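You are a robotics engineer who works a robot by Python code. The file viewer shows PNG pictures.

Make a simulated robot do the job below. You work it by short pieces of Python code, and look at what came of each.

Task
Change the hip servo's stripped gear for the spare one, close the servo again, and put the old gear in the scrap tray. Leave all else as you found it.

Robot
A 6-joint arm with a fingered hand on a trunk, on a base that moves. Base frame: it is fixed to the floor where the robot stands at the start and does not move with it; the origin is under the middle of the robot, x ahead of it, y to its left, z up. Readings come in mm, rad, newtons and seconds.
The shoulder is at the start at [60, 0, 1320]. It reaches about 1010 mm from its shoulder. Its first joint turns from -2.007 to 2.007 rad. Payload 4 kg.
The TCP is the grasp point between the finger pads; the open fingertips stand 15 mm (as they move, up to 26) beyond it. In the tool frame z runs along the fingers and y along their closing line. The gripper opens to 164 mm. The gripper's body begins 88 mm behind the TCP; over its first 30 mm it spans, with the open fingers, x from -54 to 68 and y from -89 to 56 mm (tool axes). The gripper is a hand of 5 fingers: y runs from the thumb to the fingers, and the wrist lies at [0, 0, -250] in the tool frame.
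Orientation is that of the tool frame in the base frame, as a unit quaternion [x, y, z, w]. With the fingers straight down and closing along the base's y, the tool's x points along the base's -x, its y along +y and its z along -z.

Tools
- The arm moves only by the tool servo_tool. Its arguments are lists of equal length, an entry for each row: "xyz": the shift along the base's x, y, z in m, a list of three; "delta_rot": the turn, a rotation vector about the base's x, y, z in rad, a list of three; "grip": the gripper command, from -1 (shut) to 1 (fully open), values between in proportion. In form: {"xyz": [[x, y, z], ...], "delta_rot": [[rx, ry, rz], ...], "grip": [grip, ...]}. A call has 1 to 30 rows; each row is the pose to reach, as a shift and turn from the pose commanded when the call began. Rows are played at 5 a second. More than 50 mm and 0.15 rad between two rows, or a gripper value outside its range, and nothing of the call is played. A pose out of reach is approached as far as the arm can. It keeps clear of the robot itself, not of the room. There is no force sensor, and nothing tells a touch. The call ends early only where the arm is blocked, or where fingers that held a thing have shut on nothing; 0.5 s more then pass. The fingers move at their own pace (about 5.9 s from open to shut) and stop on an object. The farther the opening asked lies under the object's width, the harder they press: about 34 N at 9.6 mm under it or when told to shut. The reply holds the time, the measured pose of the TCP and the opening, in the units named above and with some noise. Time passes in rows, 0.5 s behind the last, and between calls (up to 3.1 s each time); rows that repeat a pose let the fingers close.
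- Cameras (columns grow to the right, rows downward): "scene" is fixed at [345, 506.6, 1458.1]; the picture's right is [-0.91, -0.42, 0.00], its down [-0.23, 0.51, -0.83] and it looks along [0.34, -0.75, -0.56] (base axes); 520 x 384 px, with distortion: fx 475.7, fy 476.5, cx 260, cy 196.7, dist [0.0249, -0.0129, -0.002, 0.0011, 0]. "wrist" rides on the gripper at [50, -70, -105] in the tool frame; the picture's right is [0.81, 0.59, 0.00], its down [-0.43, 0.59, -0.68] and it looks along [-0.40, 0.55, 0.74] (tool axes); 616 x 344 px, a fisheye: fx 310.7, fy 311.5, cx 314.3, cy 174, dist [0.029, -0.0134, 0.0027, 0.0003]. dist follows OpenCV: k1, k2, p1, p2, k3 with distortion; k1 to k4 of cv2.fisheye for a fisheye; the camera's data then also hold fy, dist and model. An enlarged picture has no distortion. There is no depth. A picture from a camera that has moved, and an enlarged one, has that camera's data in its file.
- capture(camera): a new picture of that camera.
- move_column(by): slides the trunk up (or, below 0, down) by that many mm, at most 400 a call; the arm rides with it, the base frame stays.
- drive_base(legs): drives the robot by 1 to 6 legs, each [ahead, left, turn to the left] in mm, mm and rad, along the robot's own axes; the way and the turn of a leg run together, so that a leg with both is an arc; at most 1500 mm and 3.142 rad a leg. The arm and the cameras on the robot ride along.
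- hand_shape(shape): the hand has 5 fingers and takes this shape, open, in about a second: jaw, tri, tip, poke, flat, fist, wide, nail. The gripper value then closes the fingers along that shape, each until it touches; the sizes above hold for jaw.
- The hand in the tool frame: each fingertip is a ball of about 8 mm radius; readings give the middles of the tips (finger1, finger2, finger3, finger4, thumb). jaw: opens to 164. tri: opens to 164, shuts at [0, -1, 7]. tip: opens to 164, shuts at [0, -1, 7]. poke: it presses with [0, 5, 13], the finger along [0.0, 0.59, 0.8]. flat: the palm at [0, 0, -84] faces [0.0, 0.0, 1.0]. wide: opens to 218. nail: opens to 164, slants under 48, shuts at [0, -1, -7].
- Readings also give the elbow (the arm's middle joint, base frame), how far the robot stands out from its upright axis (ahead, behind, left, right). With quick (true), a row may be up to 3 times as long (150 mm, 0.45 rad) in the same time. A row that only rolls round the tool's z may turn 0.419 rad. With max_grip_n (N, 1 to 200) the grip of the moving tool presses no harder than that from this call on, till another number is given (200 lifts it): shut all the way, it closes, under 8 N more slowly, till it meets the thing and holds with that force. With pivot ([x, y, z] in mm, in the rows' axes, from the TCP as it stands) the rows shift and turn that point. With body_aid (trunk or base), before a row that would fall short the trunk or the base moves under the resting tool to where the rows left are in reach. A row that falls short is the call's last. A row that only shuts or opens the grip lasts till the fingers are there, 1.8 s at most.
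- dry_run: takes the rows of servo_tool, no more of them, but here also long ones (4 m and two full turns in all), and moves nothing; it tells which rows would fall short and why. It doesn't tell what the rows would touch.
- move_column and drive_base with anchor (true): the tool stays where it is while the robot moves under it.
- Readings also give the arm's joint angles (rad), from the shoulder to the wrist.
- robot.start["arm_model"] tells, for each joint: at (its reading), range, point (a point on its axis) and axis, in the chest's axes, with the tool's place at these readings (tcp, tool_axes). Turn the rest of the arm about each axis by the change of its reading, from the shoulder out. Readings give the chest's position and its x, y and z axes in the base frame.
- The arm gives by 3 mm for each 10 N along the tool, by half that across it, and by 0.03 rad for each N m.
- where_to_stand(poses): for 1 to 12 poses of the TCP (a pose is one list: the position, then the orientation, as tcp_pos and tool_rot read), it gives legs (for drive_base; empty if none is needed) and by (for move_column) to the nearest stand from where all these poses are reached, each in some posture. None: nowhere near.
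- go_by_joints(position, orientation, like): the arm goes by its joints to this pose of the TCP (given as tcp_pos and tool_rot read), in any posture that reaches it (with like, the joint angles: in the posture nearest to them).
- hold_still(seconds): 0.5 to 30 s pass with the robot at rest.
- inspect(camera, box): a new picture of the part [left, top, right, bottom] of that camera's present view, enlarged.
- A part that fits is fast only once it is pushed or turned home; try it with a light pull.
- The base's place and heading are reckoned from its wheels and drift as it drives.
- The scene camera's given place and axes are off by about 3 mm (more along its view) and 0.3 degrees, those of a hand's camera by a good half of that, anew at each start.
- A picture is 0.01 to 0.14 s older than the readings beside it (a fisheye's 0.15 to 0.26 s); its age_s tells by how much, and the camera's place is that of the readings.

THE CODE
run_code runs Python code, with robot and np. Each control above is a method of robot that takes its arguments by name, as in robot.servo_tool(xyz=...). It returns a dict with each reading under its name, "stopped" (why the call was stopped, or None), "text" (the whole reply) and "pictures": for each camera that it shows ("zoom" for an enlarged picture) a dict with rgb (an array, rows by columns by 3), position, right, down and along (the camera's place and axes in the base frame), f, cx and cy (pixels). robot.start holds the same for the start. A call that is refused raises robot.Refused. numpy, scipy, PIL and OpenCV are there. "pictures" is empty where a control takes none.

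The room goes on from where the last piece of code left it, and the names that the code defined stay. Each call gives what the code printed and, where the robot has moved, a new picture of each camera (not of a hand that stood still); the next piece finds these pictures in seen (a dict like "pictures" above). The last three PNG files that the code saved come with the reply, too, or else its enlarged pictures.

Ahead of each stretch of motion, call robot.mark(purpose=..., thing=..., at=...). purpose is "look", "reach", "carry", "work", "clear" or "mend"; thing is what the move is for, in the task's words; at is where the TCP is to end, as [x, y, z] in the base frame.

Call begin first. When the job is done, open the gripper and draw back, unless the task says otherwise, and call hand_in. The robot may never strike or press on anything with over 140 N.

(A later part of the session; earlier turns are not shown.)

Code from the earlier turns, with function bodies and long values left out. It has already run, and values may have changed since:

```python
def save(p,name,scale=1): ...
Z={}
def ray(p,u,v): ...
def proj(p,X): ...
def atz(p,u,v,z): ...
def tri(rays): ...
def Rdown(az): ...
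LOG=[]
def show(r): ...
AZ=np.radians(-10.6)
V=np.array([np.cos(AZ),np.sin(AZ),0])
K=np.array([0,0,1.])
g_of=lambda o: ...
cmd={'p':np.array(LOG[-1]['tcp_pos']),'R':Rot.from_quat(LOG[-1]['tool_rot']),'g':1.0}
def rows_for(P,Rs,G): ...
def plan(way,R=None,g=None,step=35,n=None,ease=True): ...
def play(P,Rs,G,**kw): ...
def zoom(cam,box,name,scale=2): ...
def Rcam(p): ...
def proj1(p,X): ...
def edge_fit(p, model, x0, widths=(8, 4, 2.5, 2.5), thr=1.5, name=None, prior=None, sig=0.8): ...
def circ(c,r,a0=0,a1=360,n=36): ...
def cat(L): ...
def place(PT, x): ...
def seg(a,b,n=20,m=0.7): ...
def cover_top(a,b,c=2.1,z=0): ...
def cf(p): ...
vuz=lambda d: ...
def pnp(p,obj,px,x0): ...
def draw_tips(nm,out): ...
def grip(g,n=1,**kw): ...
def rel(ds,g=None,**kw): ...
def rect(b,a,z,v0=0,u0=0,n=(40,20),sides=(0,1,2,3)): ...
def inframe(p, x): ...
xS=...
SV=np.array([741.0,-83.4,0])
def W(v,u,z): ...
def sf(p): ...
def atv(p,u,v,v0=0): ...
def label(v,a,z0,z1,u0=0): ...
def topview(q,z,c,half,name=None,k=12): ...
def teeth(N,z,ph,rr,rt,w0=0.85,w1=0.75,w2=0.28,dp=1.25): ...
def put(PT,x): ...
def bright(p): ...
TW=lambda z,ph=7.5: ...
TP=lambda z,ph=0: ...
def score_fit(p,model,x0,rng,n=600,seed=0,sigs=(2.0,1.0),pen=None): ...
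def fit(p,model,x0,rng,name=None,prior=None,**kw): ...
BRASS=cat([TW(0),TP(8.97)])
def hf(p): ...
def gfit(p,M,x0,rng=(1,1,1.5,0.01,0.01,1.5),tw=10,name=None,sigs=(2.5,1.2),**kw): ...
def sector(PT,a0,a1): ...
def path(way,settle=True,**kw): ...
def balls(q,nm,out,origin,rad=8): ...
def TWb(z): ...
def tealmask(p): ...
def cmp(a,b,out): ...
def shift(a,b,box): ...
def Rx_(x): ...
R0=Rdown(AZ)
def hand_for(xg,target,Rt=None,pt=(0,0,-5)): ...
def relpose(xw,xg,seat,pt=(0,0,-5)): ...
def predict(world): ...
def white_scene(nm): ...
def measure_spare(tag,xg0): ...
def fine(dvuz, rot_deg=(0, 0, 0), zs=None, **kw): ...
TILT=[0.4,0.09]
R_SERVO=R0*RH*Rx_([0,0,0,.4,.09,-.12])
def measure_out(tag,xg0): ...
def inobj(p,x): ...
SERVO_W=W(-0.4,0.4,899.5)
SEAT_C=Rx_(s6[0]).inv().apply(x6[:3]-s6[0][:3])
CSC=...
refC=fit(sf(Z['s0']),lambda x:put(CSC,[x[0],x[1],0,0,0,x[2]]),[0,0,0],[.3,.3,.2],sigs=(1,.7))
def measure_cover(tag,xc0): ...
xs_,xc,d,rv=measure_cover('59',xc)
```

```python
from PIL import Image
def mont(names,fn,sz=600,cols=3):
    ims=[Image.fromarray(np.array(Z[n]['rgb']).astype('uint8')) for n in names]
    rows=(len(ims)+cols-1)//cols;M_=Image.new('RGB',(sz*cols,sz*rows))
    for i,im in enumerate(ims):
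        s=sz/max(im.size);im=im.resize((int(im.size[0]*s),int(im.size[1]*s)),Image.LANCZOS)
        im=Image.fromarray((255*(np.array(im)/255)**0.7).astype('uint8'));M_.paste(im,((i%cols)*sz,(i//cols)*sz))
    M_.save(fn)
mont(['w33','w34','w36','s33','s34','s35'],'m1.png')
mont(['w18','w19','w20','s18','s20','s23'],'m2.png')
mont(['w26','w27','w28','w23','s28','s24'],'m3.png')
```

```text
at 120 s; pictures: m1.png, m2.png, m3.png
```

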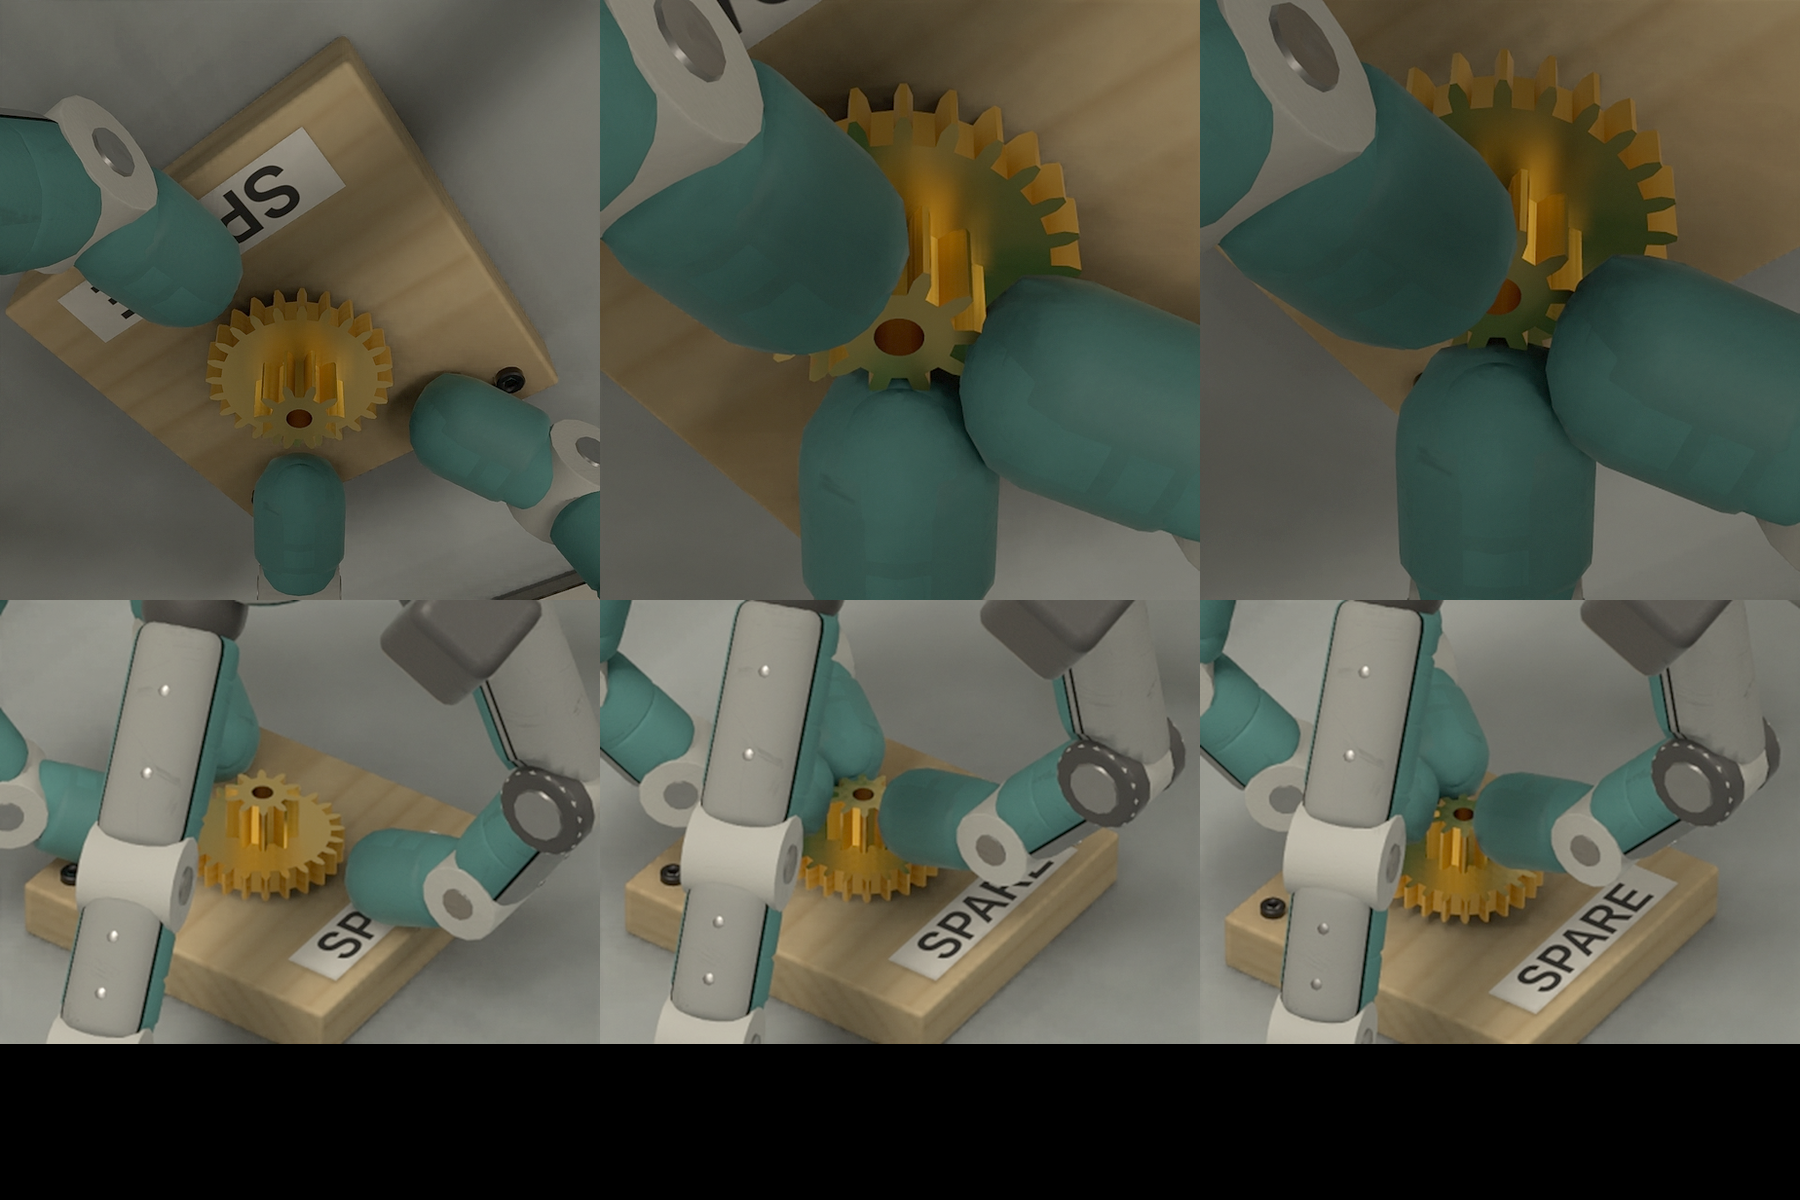

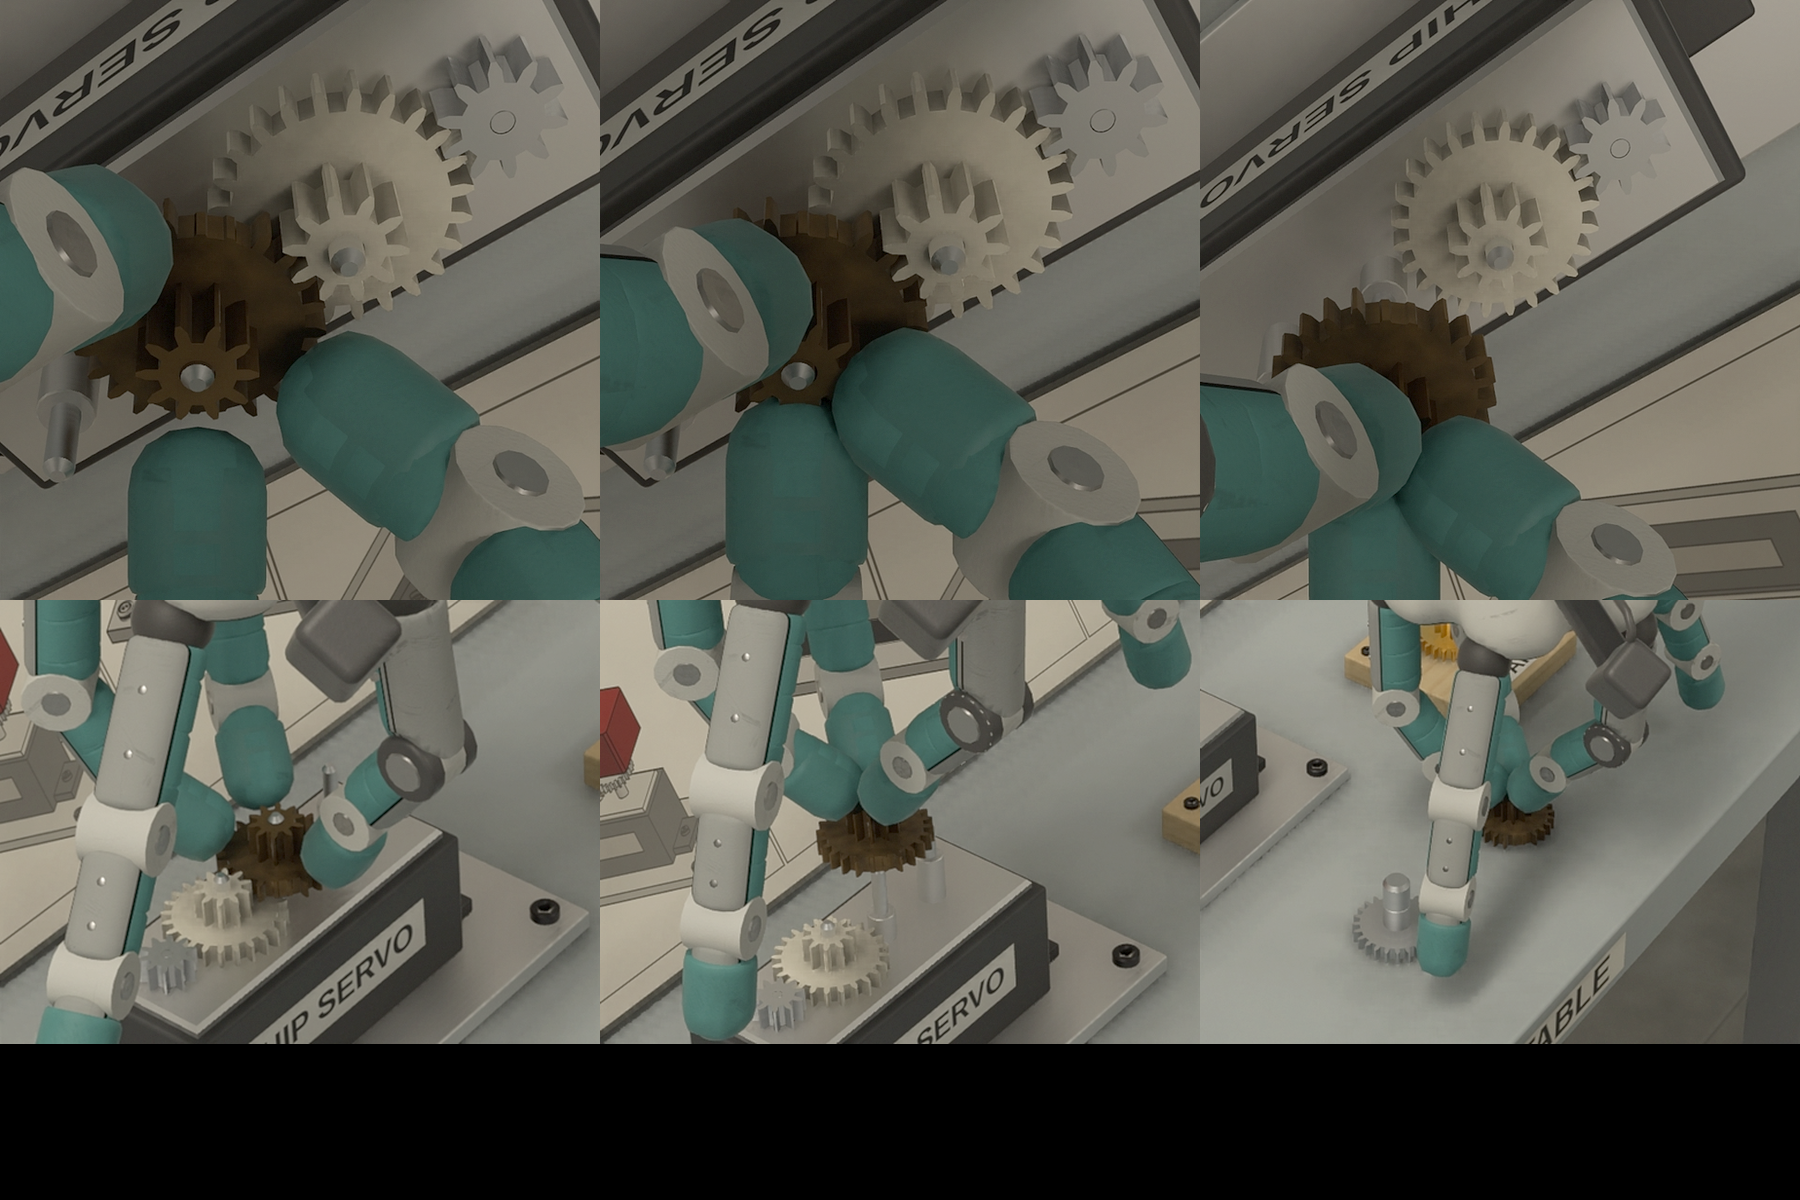

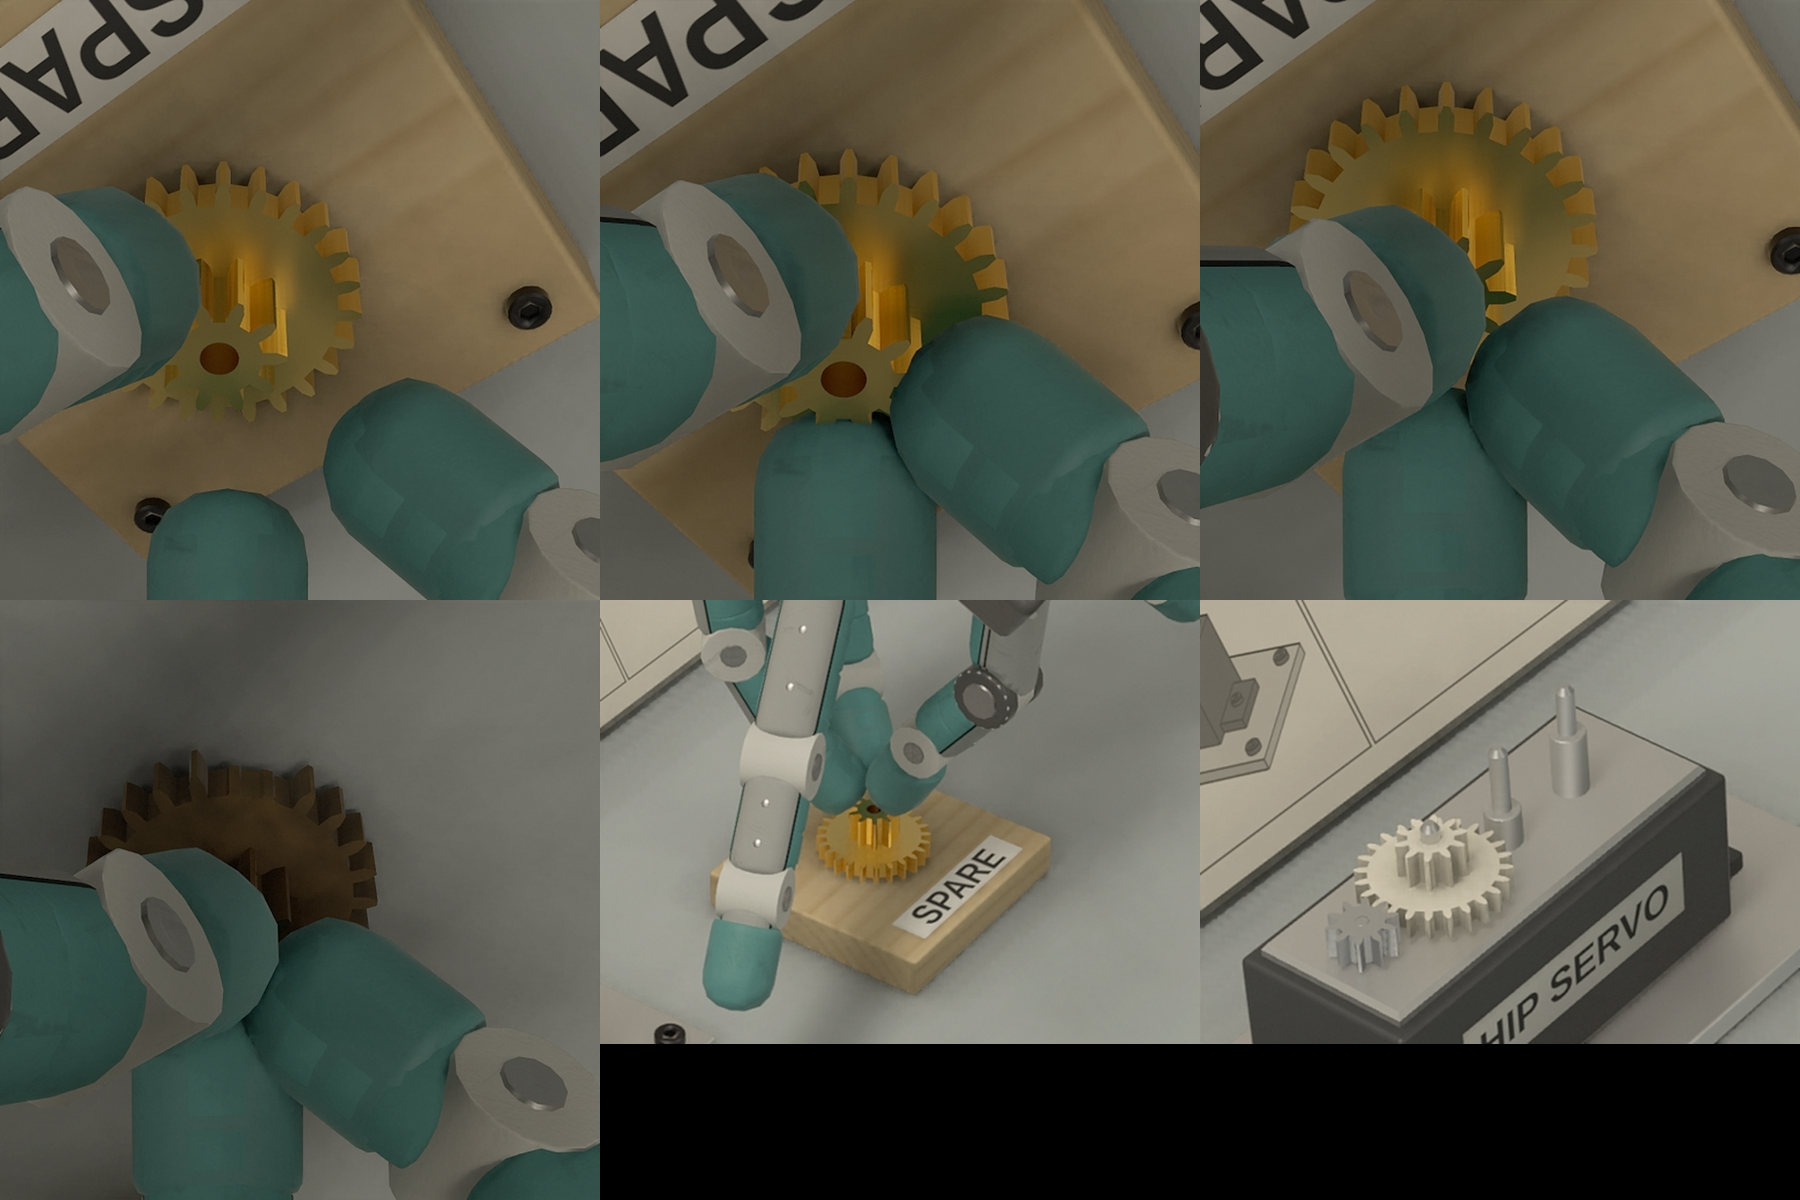

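```python
for i in range(26,35): print(i,LOG[i]['time_s'],LOG[i]['stopped'],LOG[i]['text'][:260].replace('\n',' '))
for n in ('w31','w32','w33','w34','w35','w36'): print(n,Z[n]['k'],Z[n]['cmdp'])
zoom('scene',[250,230,310,280],'s60');zoom('scene',[10,200,170,320],'s61');zoom('wrist',[50,0,160,100],'w60');
```

```text
26 49.5 None time_s: 49.5 tcp_pos: [676.9, -244.8, 879.8] tool_rot: [0.768, 0.64, 0.0, -0.001] opening: 156.4 shape: nail fingertips: [[113.1, -37.0, -9.6], [50.6, 67.9, 10.8], [-49.6, 68.8, 8.5], [-109.3, -35.0, -6.8], [0.4, -85.5, 8.2]] joint angles: [0.567, 0.915, 0.0, 
27 56.7 None time_s: 56.7 tcp_pos: [678.4, -245.8, 868.1] tool_rot: [0.768, 0.64, 0.0, -0.001] opening: 41.0 shape: nail fingertips: [[114.0, -37.3, -11.8], [17.3, 23.2, -7.2], [-17.4, 23.5, -6.6], [-112.6, -36.4, -11.2], [-0.2, -29.5, -7.1]] joint angles: [0.567, 0.948, 0
28 58.1 None time_s: 58.1 tcp_pos: [678.6, -246.4, 835.4] tool_rot: [0.768, 0.64, 0.0, -0.001] opening: 41.0 shape: nail fingertips: [[114.0, -37.3, -11.8], [17.3, 23.2, -7.2], [-17.4, 23.5, -6.6], [-112.6, -36.4, -11.2], [-0.2, -29.5, -7.1]] joint angles: [0.567, 1.033, 0
29 59.0 None time_s: 59.0 tcp_pos: [678.3, -245.9, 834.7] tool_rot: [0.768, 0.64, 0.0, -0.001] opening: 41.0 shape: nail fingertips: [[114.0, -37.3, -11.8], [17.3, 23.2, -7.2], [-17.4, 23.5, -6.6], [-112.6, -36.4, -11.2], [-0.2, -29.5, -7.1]] joint angles: [0.567, 1.038, 0
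30 59.7 None time_s: 59.7 tcp_pos: [679.4, -246.6, 833.0] tool_rot: [0.768, 0.64, 0.0, -0.001] opening: 41.0 shape: nail fingertips: [[114.0, -37.3, -11.8], [17.3, 23.2, -7.2], [-17.4, 23.5, -6.6], [-112.6, -36.4, -11.2], [-0.2, -29.5, -7.1]] joint angles: [0.567, 1.042, 0
31 60.4 None time_s: 60.4 tcp_pos: [679.7, -246.3, 838.1] tool_rot: [0.768, 0.64, 0.0, -0.001] opening: 41.0 shape: nail fingertips: [[114.0, -37.3, -11.8], [17.3, 23.2, -7.2], [-17.4, 23.5, -6.6], [-112.6, -36.4, -11.2], [-0.2, -29.5, -7.1]] joint angles: [0.567, 1.028, 0
32 62.3 None time_s: 62.3 tcp_pos: [680.0, -244.5, 839.0] tool_rot: [0.768, 0.64, 0.0, -0.001] opening: 16.2 shape: nail fingertips: [[100.6, -33.1, -1.3], [7.9, 10.5, -10.6], [-7.8, 11.3, -8.4], [-102.1, -33.4, -0.9], [0.2, -13.7, -9.5]] joint angles: [0.567, 1.025, 0.0, 
33 63.8 None time_s: 63.8 tcp_pos: [678.6, -246.4, 845.4] tool_rot: [0.768, 0.64, 0.0, -0.001] opening: 11.5 shape: nail fingertips: [[90.1, -29.3, 4.8], [7.7, 9.5, -8.5], [-7.7, 10.2, -9.0], [-94.9, -30.7, 1.7], [0.5, -11.5, -9.1]] joint angles: [0.567, 1.007, 0.0, 1.859,
34 64.9 None time_s: 64.9 tcp_pos: [678.7, -246.3, 857.6] tool_rot: [0.768, 0.64, 0.0, -0.001] opening: 11.1 shape: nail fingertips: [[88.7, -29.4, 5.2], [7.7, 9.5, -8.5], [-6.7, 10.6, -8.2], [-89.8, -29.2, 4.8], [-0.4, -11.3, -8.4]] joint angles: [0.567, 0.976, 0.0, 1.878
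w31 29 [ 679.79 -244.69  834.5 ]
w32 30 [ 679.53 -244.95  832.9 ]
w33 31 [ 679.53 -244.95  830.9 ]
w34 33 [ 679.93 -245.02  835.8 ]
w35 34 [ 679.93 -245.02  843.8 ]
w36 35 [ 679.93 -245.02  855.8 ]
at 120 s; pictures: s60.png, s61.png, w60.png
```

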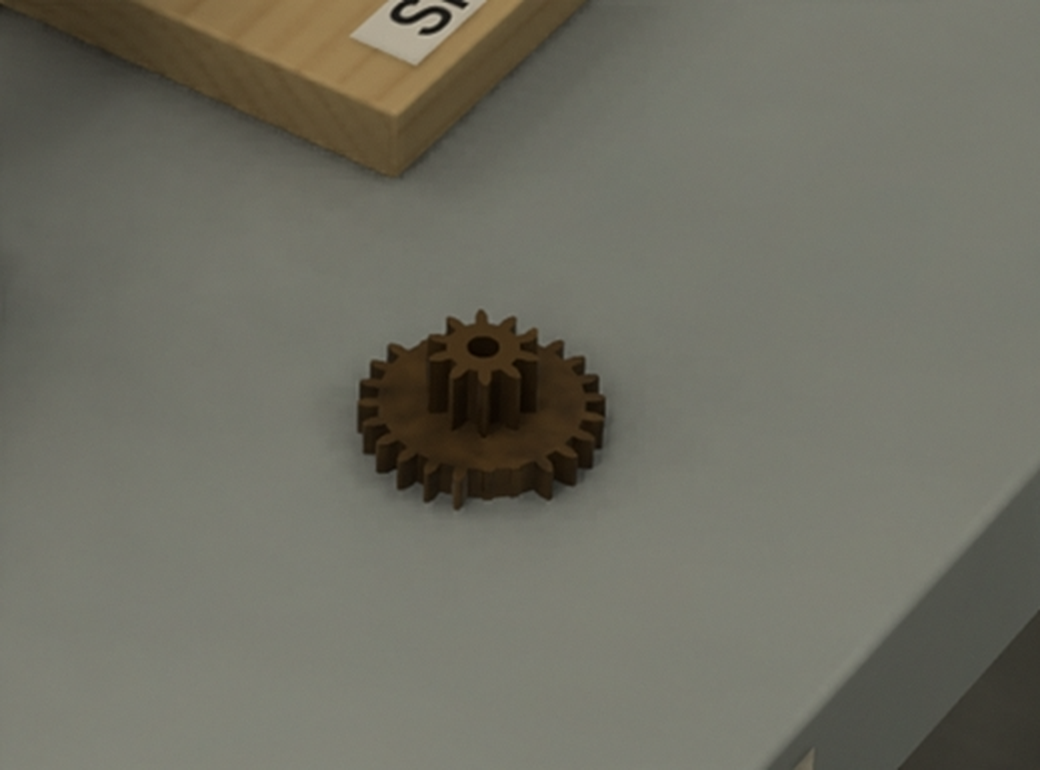

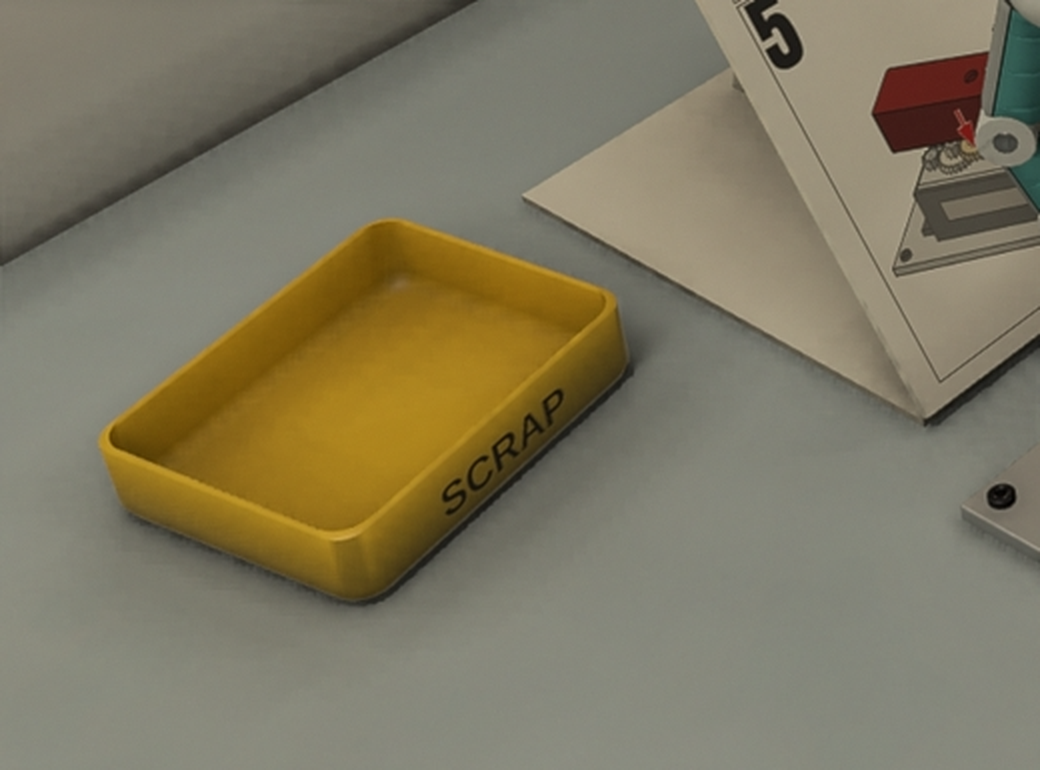

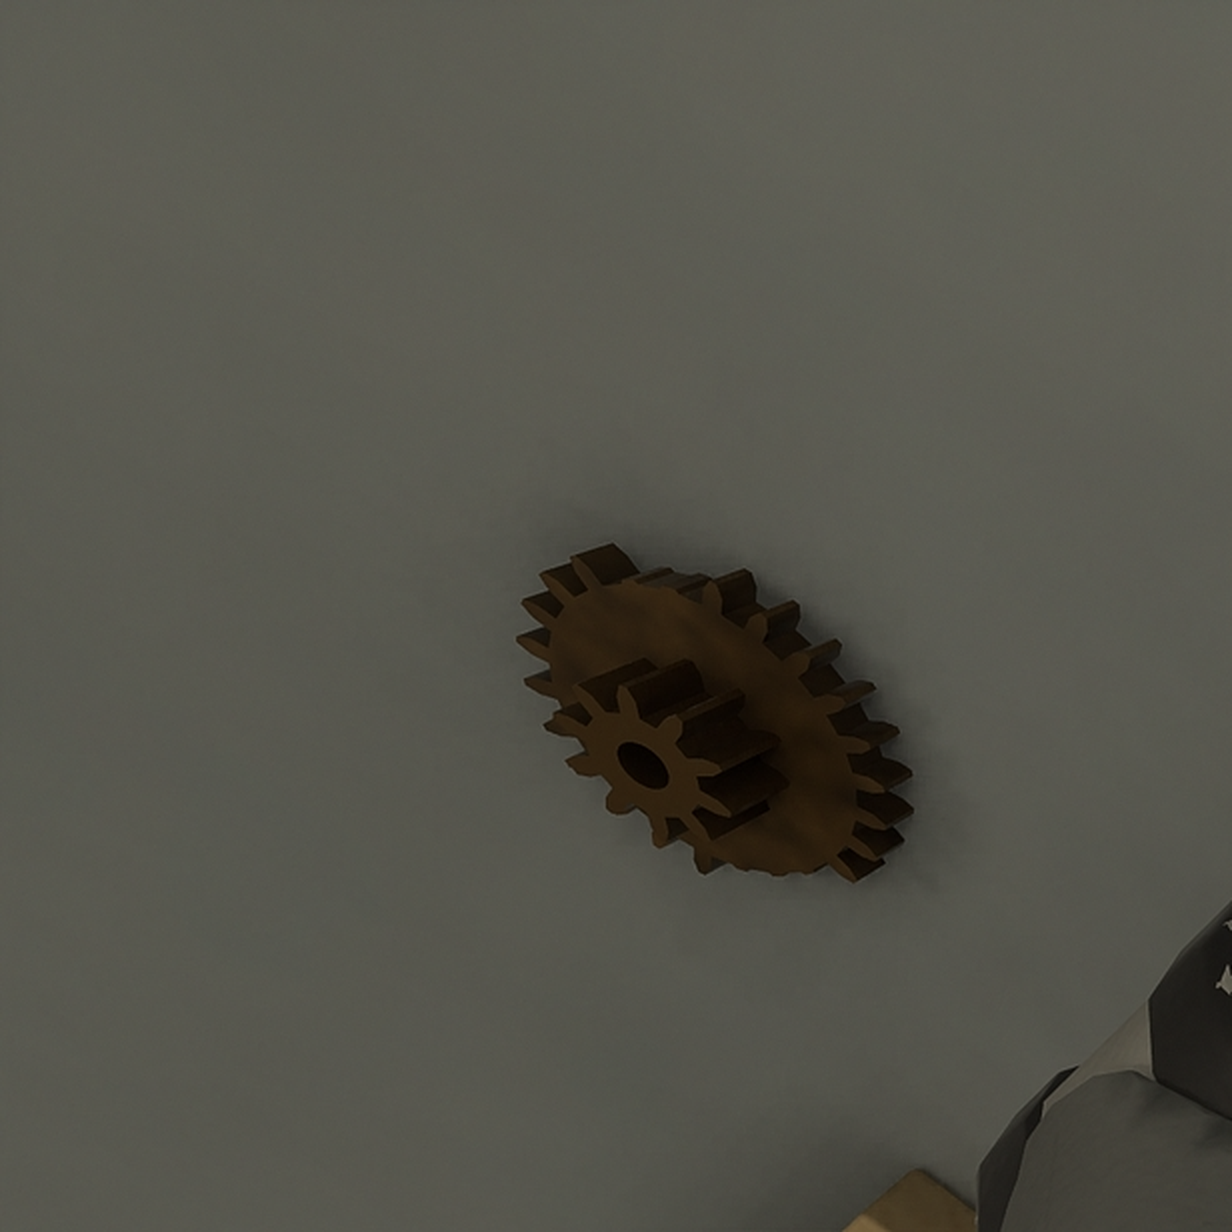

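```python
top=W(-14,-12,952)
robot.mark(purpose="clear",thing="hip servo's cover",at=top.round(1).tolist())
r=grip(g_of(64),n=1)
assert r['opening']>56
r=play(*path([cmd['p']+48*K-1.5*V,top],R=R0,v0=5,step=20,v1=6,settle=True))
zoom('scene',[160,195,260,295],'s62')
now=fit(sf(Z['s62']),lambda x:put(CSC,[x[0],x[1],0,0,0,x[2]]),[0,0,0],[1,1,.5],sigs=(1.5,.8));print(' scene',now[0]-refC[0],now[1:])
```

```text
t 121.3 stopped None tcp [746.1, -85.7, 892.8] rot [0.764, 0.645, -0.014, -0.004] open 64.8
 tips [[112.1, -35.7, -10.0], [25.1, 32.5, 6.4], [-24.3, 32.5, 6.5], [-107.3, -34.7, -7.0], [-0.5, -39.5, 6.2]] 
 joints [0.188, 0.895, 0.0, 1.895, -0.049, 0.374, 0.035] base [222.1, 1.6, 0.005] chest [224.3, 1.4, 1318.8]
 cmd [746.51 -85.05 891.28] err [-0.41 -0.65  1.52] roterr mrad [ 4.34 -1.36 -0.91]
t 123.0 stopped None tcp [723.8, -92.8, 953.4] rot [0.768, 0.64, 0.001, 0.002] open 64.8
 tips [[113.2, -37.8, -10.8], [25.1, 32.5, 6.4], [-24.3, 32.5, 6.5], [-113.0, -36.5, -11.1], [-0.5, -39.5, 6.2]] 
 joints [0.222, 0.703, 0.0, 2.046, -0.005, 0.387, -0.028] base [222.1, 1.6, 0.005] chest [223.9, 1.3, 1318.8]
 cmd [725.03 -92.62 952.  ] err [-1.23 -0.18  1.4 ] roterr mrad [-1.8  -4.1   3.69]
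 scene [-0.02 -0.   -0.19] (0.053, 104, np.float64(4.3))
at 123 s; pictures: scene, wrist, s62.png
```

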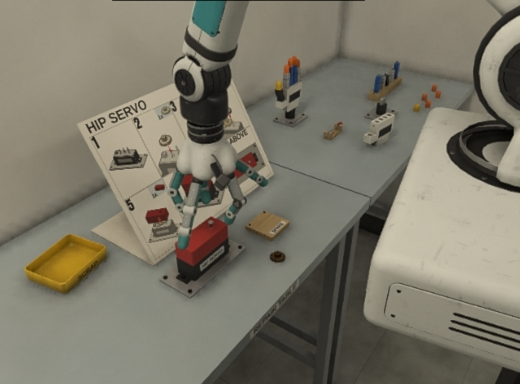

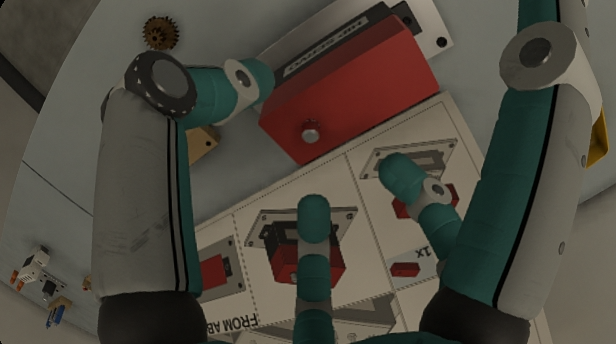

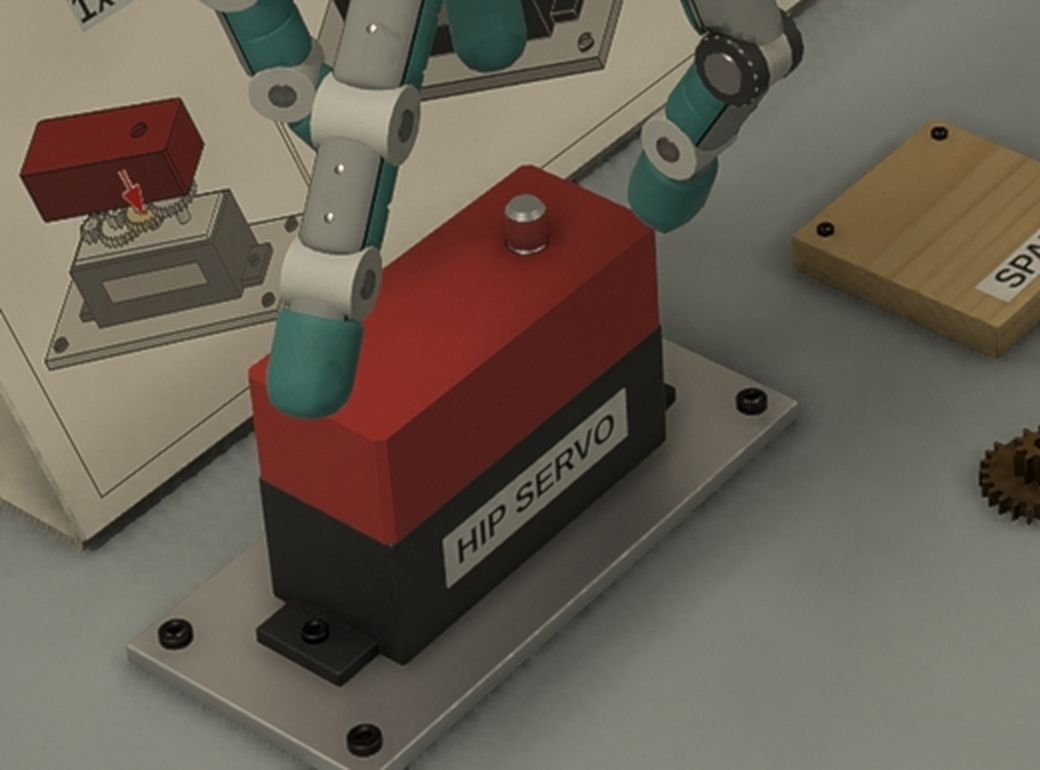

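```python
def unp(p,u,v,z,scale=2):
    d_=np.array(p['along'])+((u+.5)/scale-.5-p['cx'])/p['f']*np.array(p['right'])+((v+.5)/scale-.5-p['cy'])/p['f']*np.array(p['down'])
    o=np.array(p['position']);return o+d_*(z-o[2])/d_[2]
print('xS',xS[0],'SERVO_W',SERVO_W,'SEAT_C',SEAT_C)
zt=821-SERVO_W[2]
def S2W(q): return np.array(SERVO_W)+R_SERVO.apply(q)
p=sf(Z['s60'])
g_=S2W(unp(p,483,346,zt+15.5));print('gear top',g_,vuz(g_-np.r_[SV[:2],0]),'wheel',S2W(unp(p,482,404,zt+5)))
print('block corner',S2W(unp(p,398,177,zt)),S2W(unp(p,0,12,zt)),S2W(unp(p,585,0,zt)))
print('table edge',S2W(unp(p,765,768,zt)),S2W(unp(p,1039,465,zt)))
p=sf(Z['s61'])
for n,(a,b,h) in dict(r1=(388,212,22),r2=(625,295,22),r3=(345,550,22),r4=(92,445,22),b3=(362,607,0),b2=(636,368,0),plate1=(523,197,0),plate0=(925,425,0),strut=(735,90,0),wall1=(0,266,0),wall2=(475,0,0)).items(): print(n,S2W(unp(p,a,b,zt+h)))
zoom('wrist',[110,0,210,80],'w62')
OG=W(-106.2,-99.5,825.8)
xg=gfit(hf(Z['w62']),BRASS,predict(OG),rng=(4,4,1,.01,.01,18),n=4000,name='a');print(xg,predict(OG))
zoom('scene',[60,100,220,280],'s63');
```

```text
xS [733.95 -81.82 897.98   0.13  -0.04  -0.17] SERVO_W [740.68 -82.93 899.5 ] SEAT_C [ 0.05 -0.04 -0.07]
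gear top [ 617.27 -159.36  835.98] [-107.64  -97.42  835.98] wheel [ 617.46 -160.    825.48]
block corner [ 647.83 -203.    820.16] [ 712.53 -212.74  820.08] [ 639.41 -249.36  819.83]
table edge [ 561.94 -117.98  820.79] [ 549.7  -184.39  820.32]
r1 [1027.53  -29.37  843.31]
r2 [931.52 -28.38 843.34]
r3 [930.28  92.19 844.2 ]
r4 [1028.2    90.29  844.16]
b3 [930.19  92.81 822.21]
b2 [926.08 -20.82 821.39]
plate1 [1016.44  -73.41  820.99]
plate0 [829.19 -36.82 821.3 ]
strut [ 990.14 -151.9   820.44]
wall1 [1145.95   25.82  821.67]
wall2 [1111.41 -157.1   820.37]
(array([ -92.26,  -86.56, -126.38,    0.53,    0.08,   -0.25]), 0.099, 295, np.float64(2.38)) [np.float64(-92.19999999999999), np.float64(-87.50000000000001), np.float64(-126.20000000000005), np.float64(0.3999056060037704), np.float64(0.09041884612173827), np.float64(-0.11999948793760382)]
at 123 s; pictures: w62.png, a.png, s63.png
```

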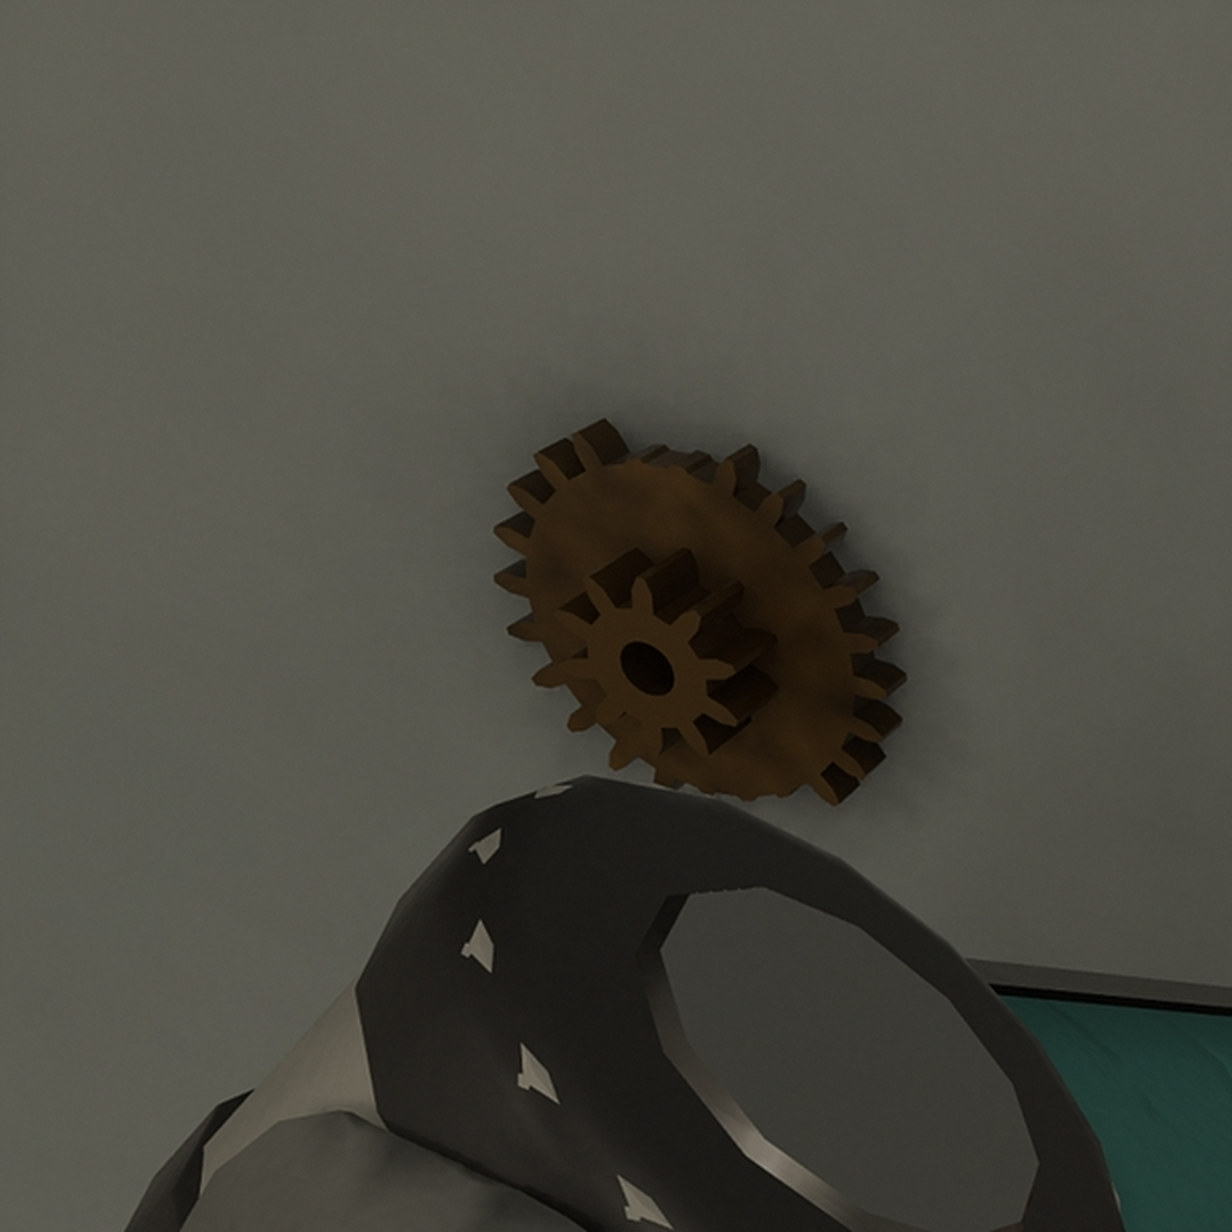

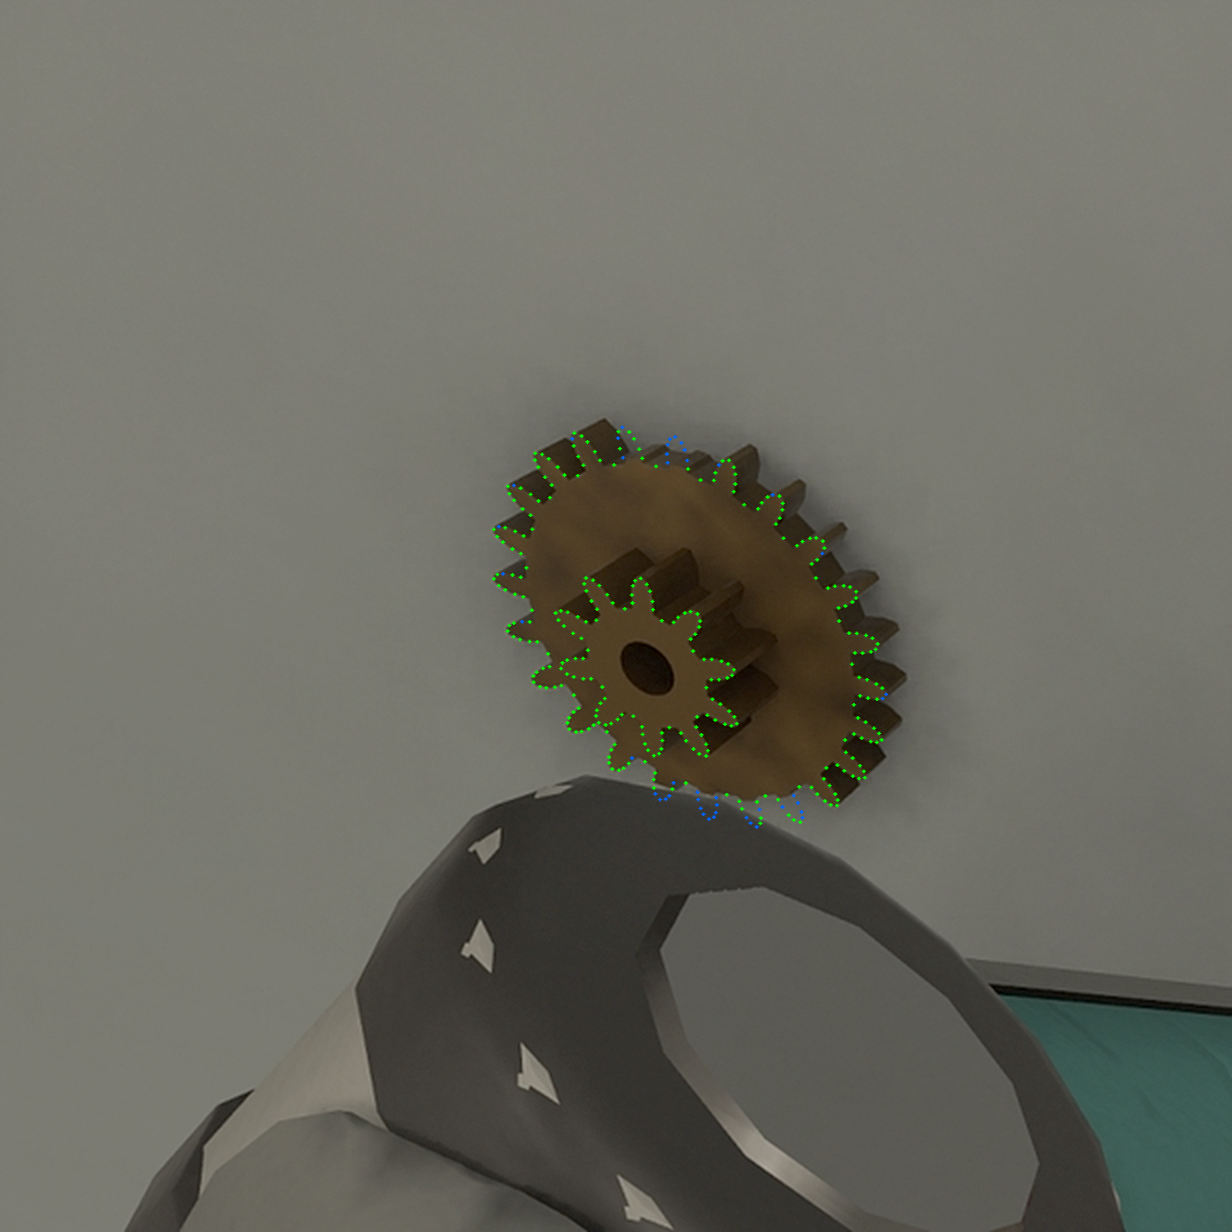

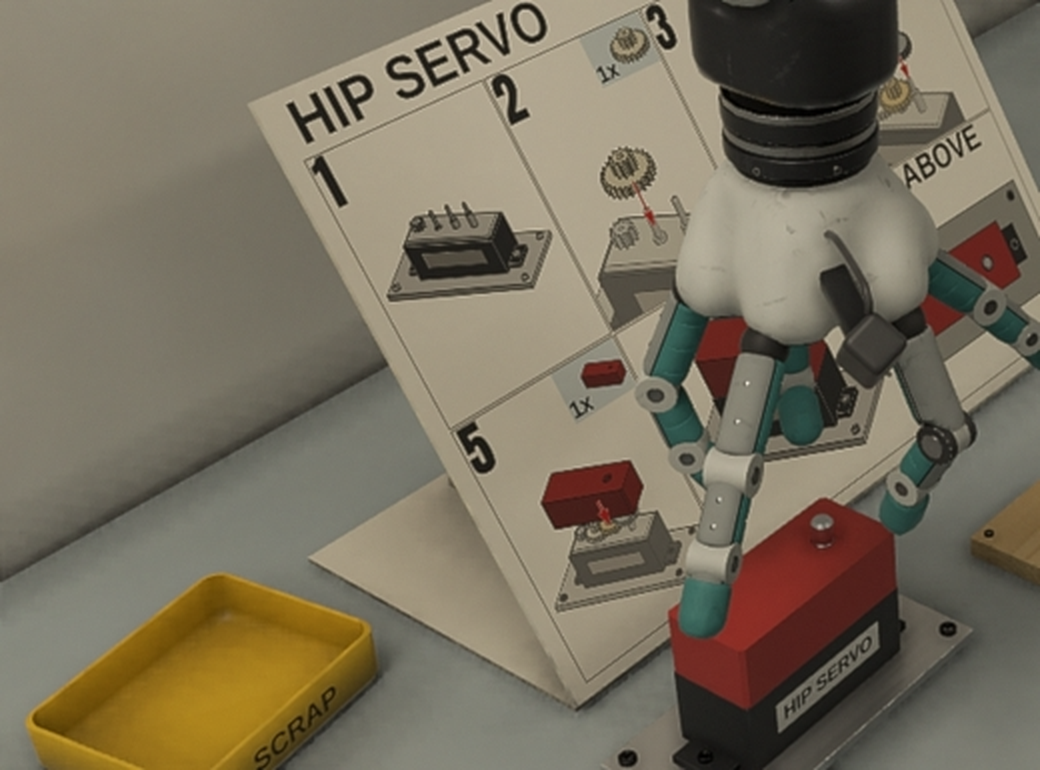

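```python
for n,x0 in (('w33',[0,0,7]),('w34',[0,0,2.3]),('w35',[0,0,-3]),('w36',[0,0,-3.4])):
    best=None
    for yaw in range(-90,90,15):
        x=gfit(hf(Z[n]),BRASS,x0+TILT+[yaw],rng=(1.5,1.5,1.5,.01,.01,7.5),n=500,tw=3)
        if best is None or x[3]>best[3]: best=x
    print(n,best,'pinion phase',(best[0][5]+18)%36-18)
print(LOG[-1]['stands out'],LOG[-1]["joints allow a turn about the tool's z of"])
for az in (-46.6,-65):
    Rr=Rdown(np.radians(az))
    print(robot.dry_run(**rows_for([W(-106.3,-98.6,823.3),[860,80,900],[980,32,880],[980,32,835]],[Rr]*4,[0]*4))['text'])
```

```text
w33 (array([-0.13, -0.52,  7.13,  0.34, -0.08,  0.01]), 0.091, 323, np.float64(2.05)) pinion phase 0.00586652252444253
w34 (array([-0.41, -0.29,  1.49,  0.27, -0.09,  0.37]), 0.167, 140, np.float64(1.29)) pinion phase 0.37229224656422844
w35 (array([-1.73,  0.25, -1.39,  0.32,  0.04, 73.56]), 0.344, 111, np.float64(1.07)) pinion phase 1.5562365973497805
w36 (array([-1.82,  0.41, -1.71,  0.39, -0.23, 74.65]), 0.255, 105, np.float64(1.11)) pinion phase 2.64836245719124
[575.0, 315.0, 308.0, 308.0] [2.967, -2.967]
every row is in reach
fingertips at the last pose, as now bent (base frame): [[1035.0, 135.0, 848.0], [1018.0, 24.0, 831.0], [983.0, -9.0, 830.0], [871.0, -20.0, 848.0], [951.0, 60.0, 830.0]]
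every row is in reach
fingertips at the last pose, as now bent (base frame): [[1065.0, 112.0, 848.0], [1014.0, 12.0, 831.0], [970.0, -8.0, 830.0], [860.0, 16.0, 848.0], [961.0, 67.0, 830.0]]
at 123 s; pictures: scene, wrist
```

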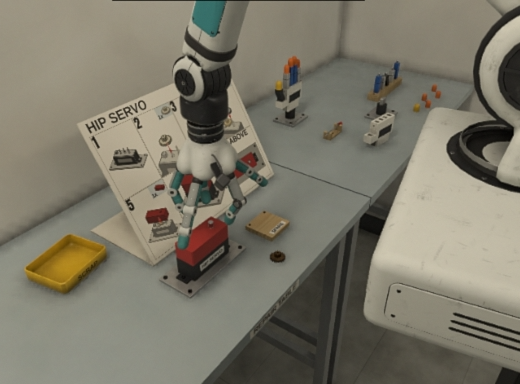

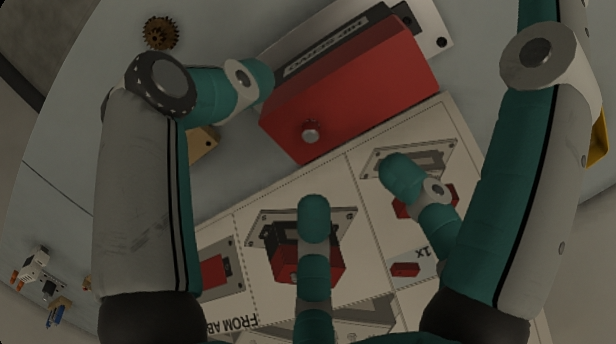

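```python
OG=W(-106.3,-98.6,825.6);RG=Rdown(AZ-np.radians(36))
robot.mark(purpose="reach",thing="old gear",at=(OG-2.3*K).round(1).tolist())
r=robot.hand_shape(shape='nail');show(r);cmd['g']=1.0
PL=path([W(-90,-85,950),W(-106.3,-98.6,915),W(-106.3,-98.6,848)],R=RG,g=g_of(25),step=9,v0=5,v1=3)
print(len(PL[0]))
r=play(*PL)
zoom('wrist',[245,60,385,200],'w64');zoom('scene',[215,195,335,305],'s64')
x0=predict(OG);print(x0)
xg=gfit(hf(Z['w64']),BRASS,x0[:3]+TILT+[x0[5]],rng=(3,3,2,.01,.01,2),n=4000,name='a');print(xg)
```

```text
t 123.9 stopped None tcp [723.9, -92.7, 953.2] rot [0.768, 0.64, 0.0, 0.002] open 156.9
 tips [[113.2, -37.8, -10.8], [52.7, 71.9, 6.0], [-51.5, 70.9, 7.6], [-113.0, -36.5, -11.1], [-0.3, -90.2, 7.1]] 
 joints [0.222, 0.703, 0.0, 2.046, -0.005, 0.389, -0.026] base [222.1, 1.6, 0.005] chest [224.0, 1.4, 1318.8]
26
t 129.4 stopped None tcp [615.8, -162.0, 850.8] rot [0.928, 0.372, -0.003, 0.0] open 24.4
 tips [[111.8, -35.8, -9.6], [12.2, 16.5, -6.7], [-12.2, 16.3, -7.6], [-112.8, -35.8, -10.9], [0.3, -19.5, -7.1]] 
 joints [0.464, 0.923, 0.0, 2.149, -0.044, 0.07, 0.398] base [222.1, 1.6, 0.005] chest [224.1, 1.1, 1320.1]
 cmd [ 618.38 -160.76  848.  ] err [-2.58 -1.24  2.8 ] roterr mrad [-2.22  5.58  5.03]
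[np.float64(-2.4050130610100475e-32), np.float64(9.570709366495148e-33), np.float64(-22.399999999999977), np.float64(0.3582163685305804), np.float64(0.21303494877717588), np.float64(35.87984486357861)]
(array([  0.35,   0.56, -21.88,   0.5 ,  -0.1 ,  35.75]), 0.107, 216, np.float64(1.48))
at 129 s; pictures: scene, wrist, w64.png, s64.png, a.png
```

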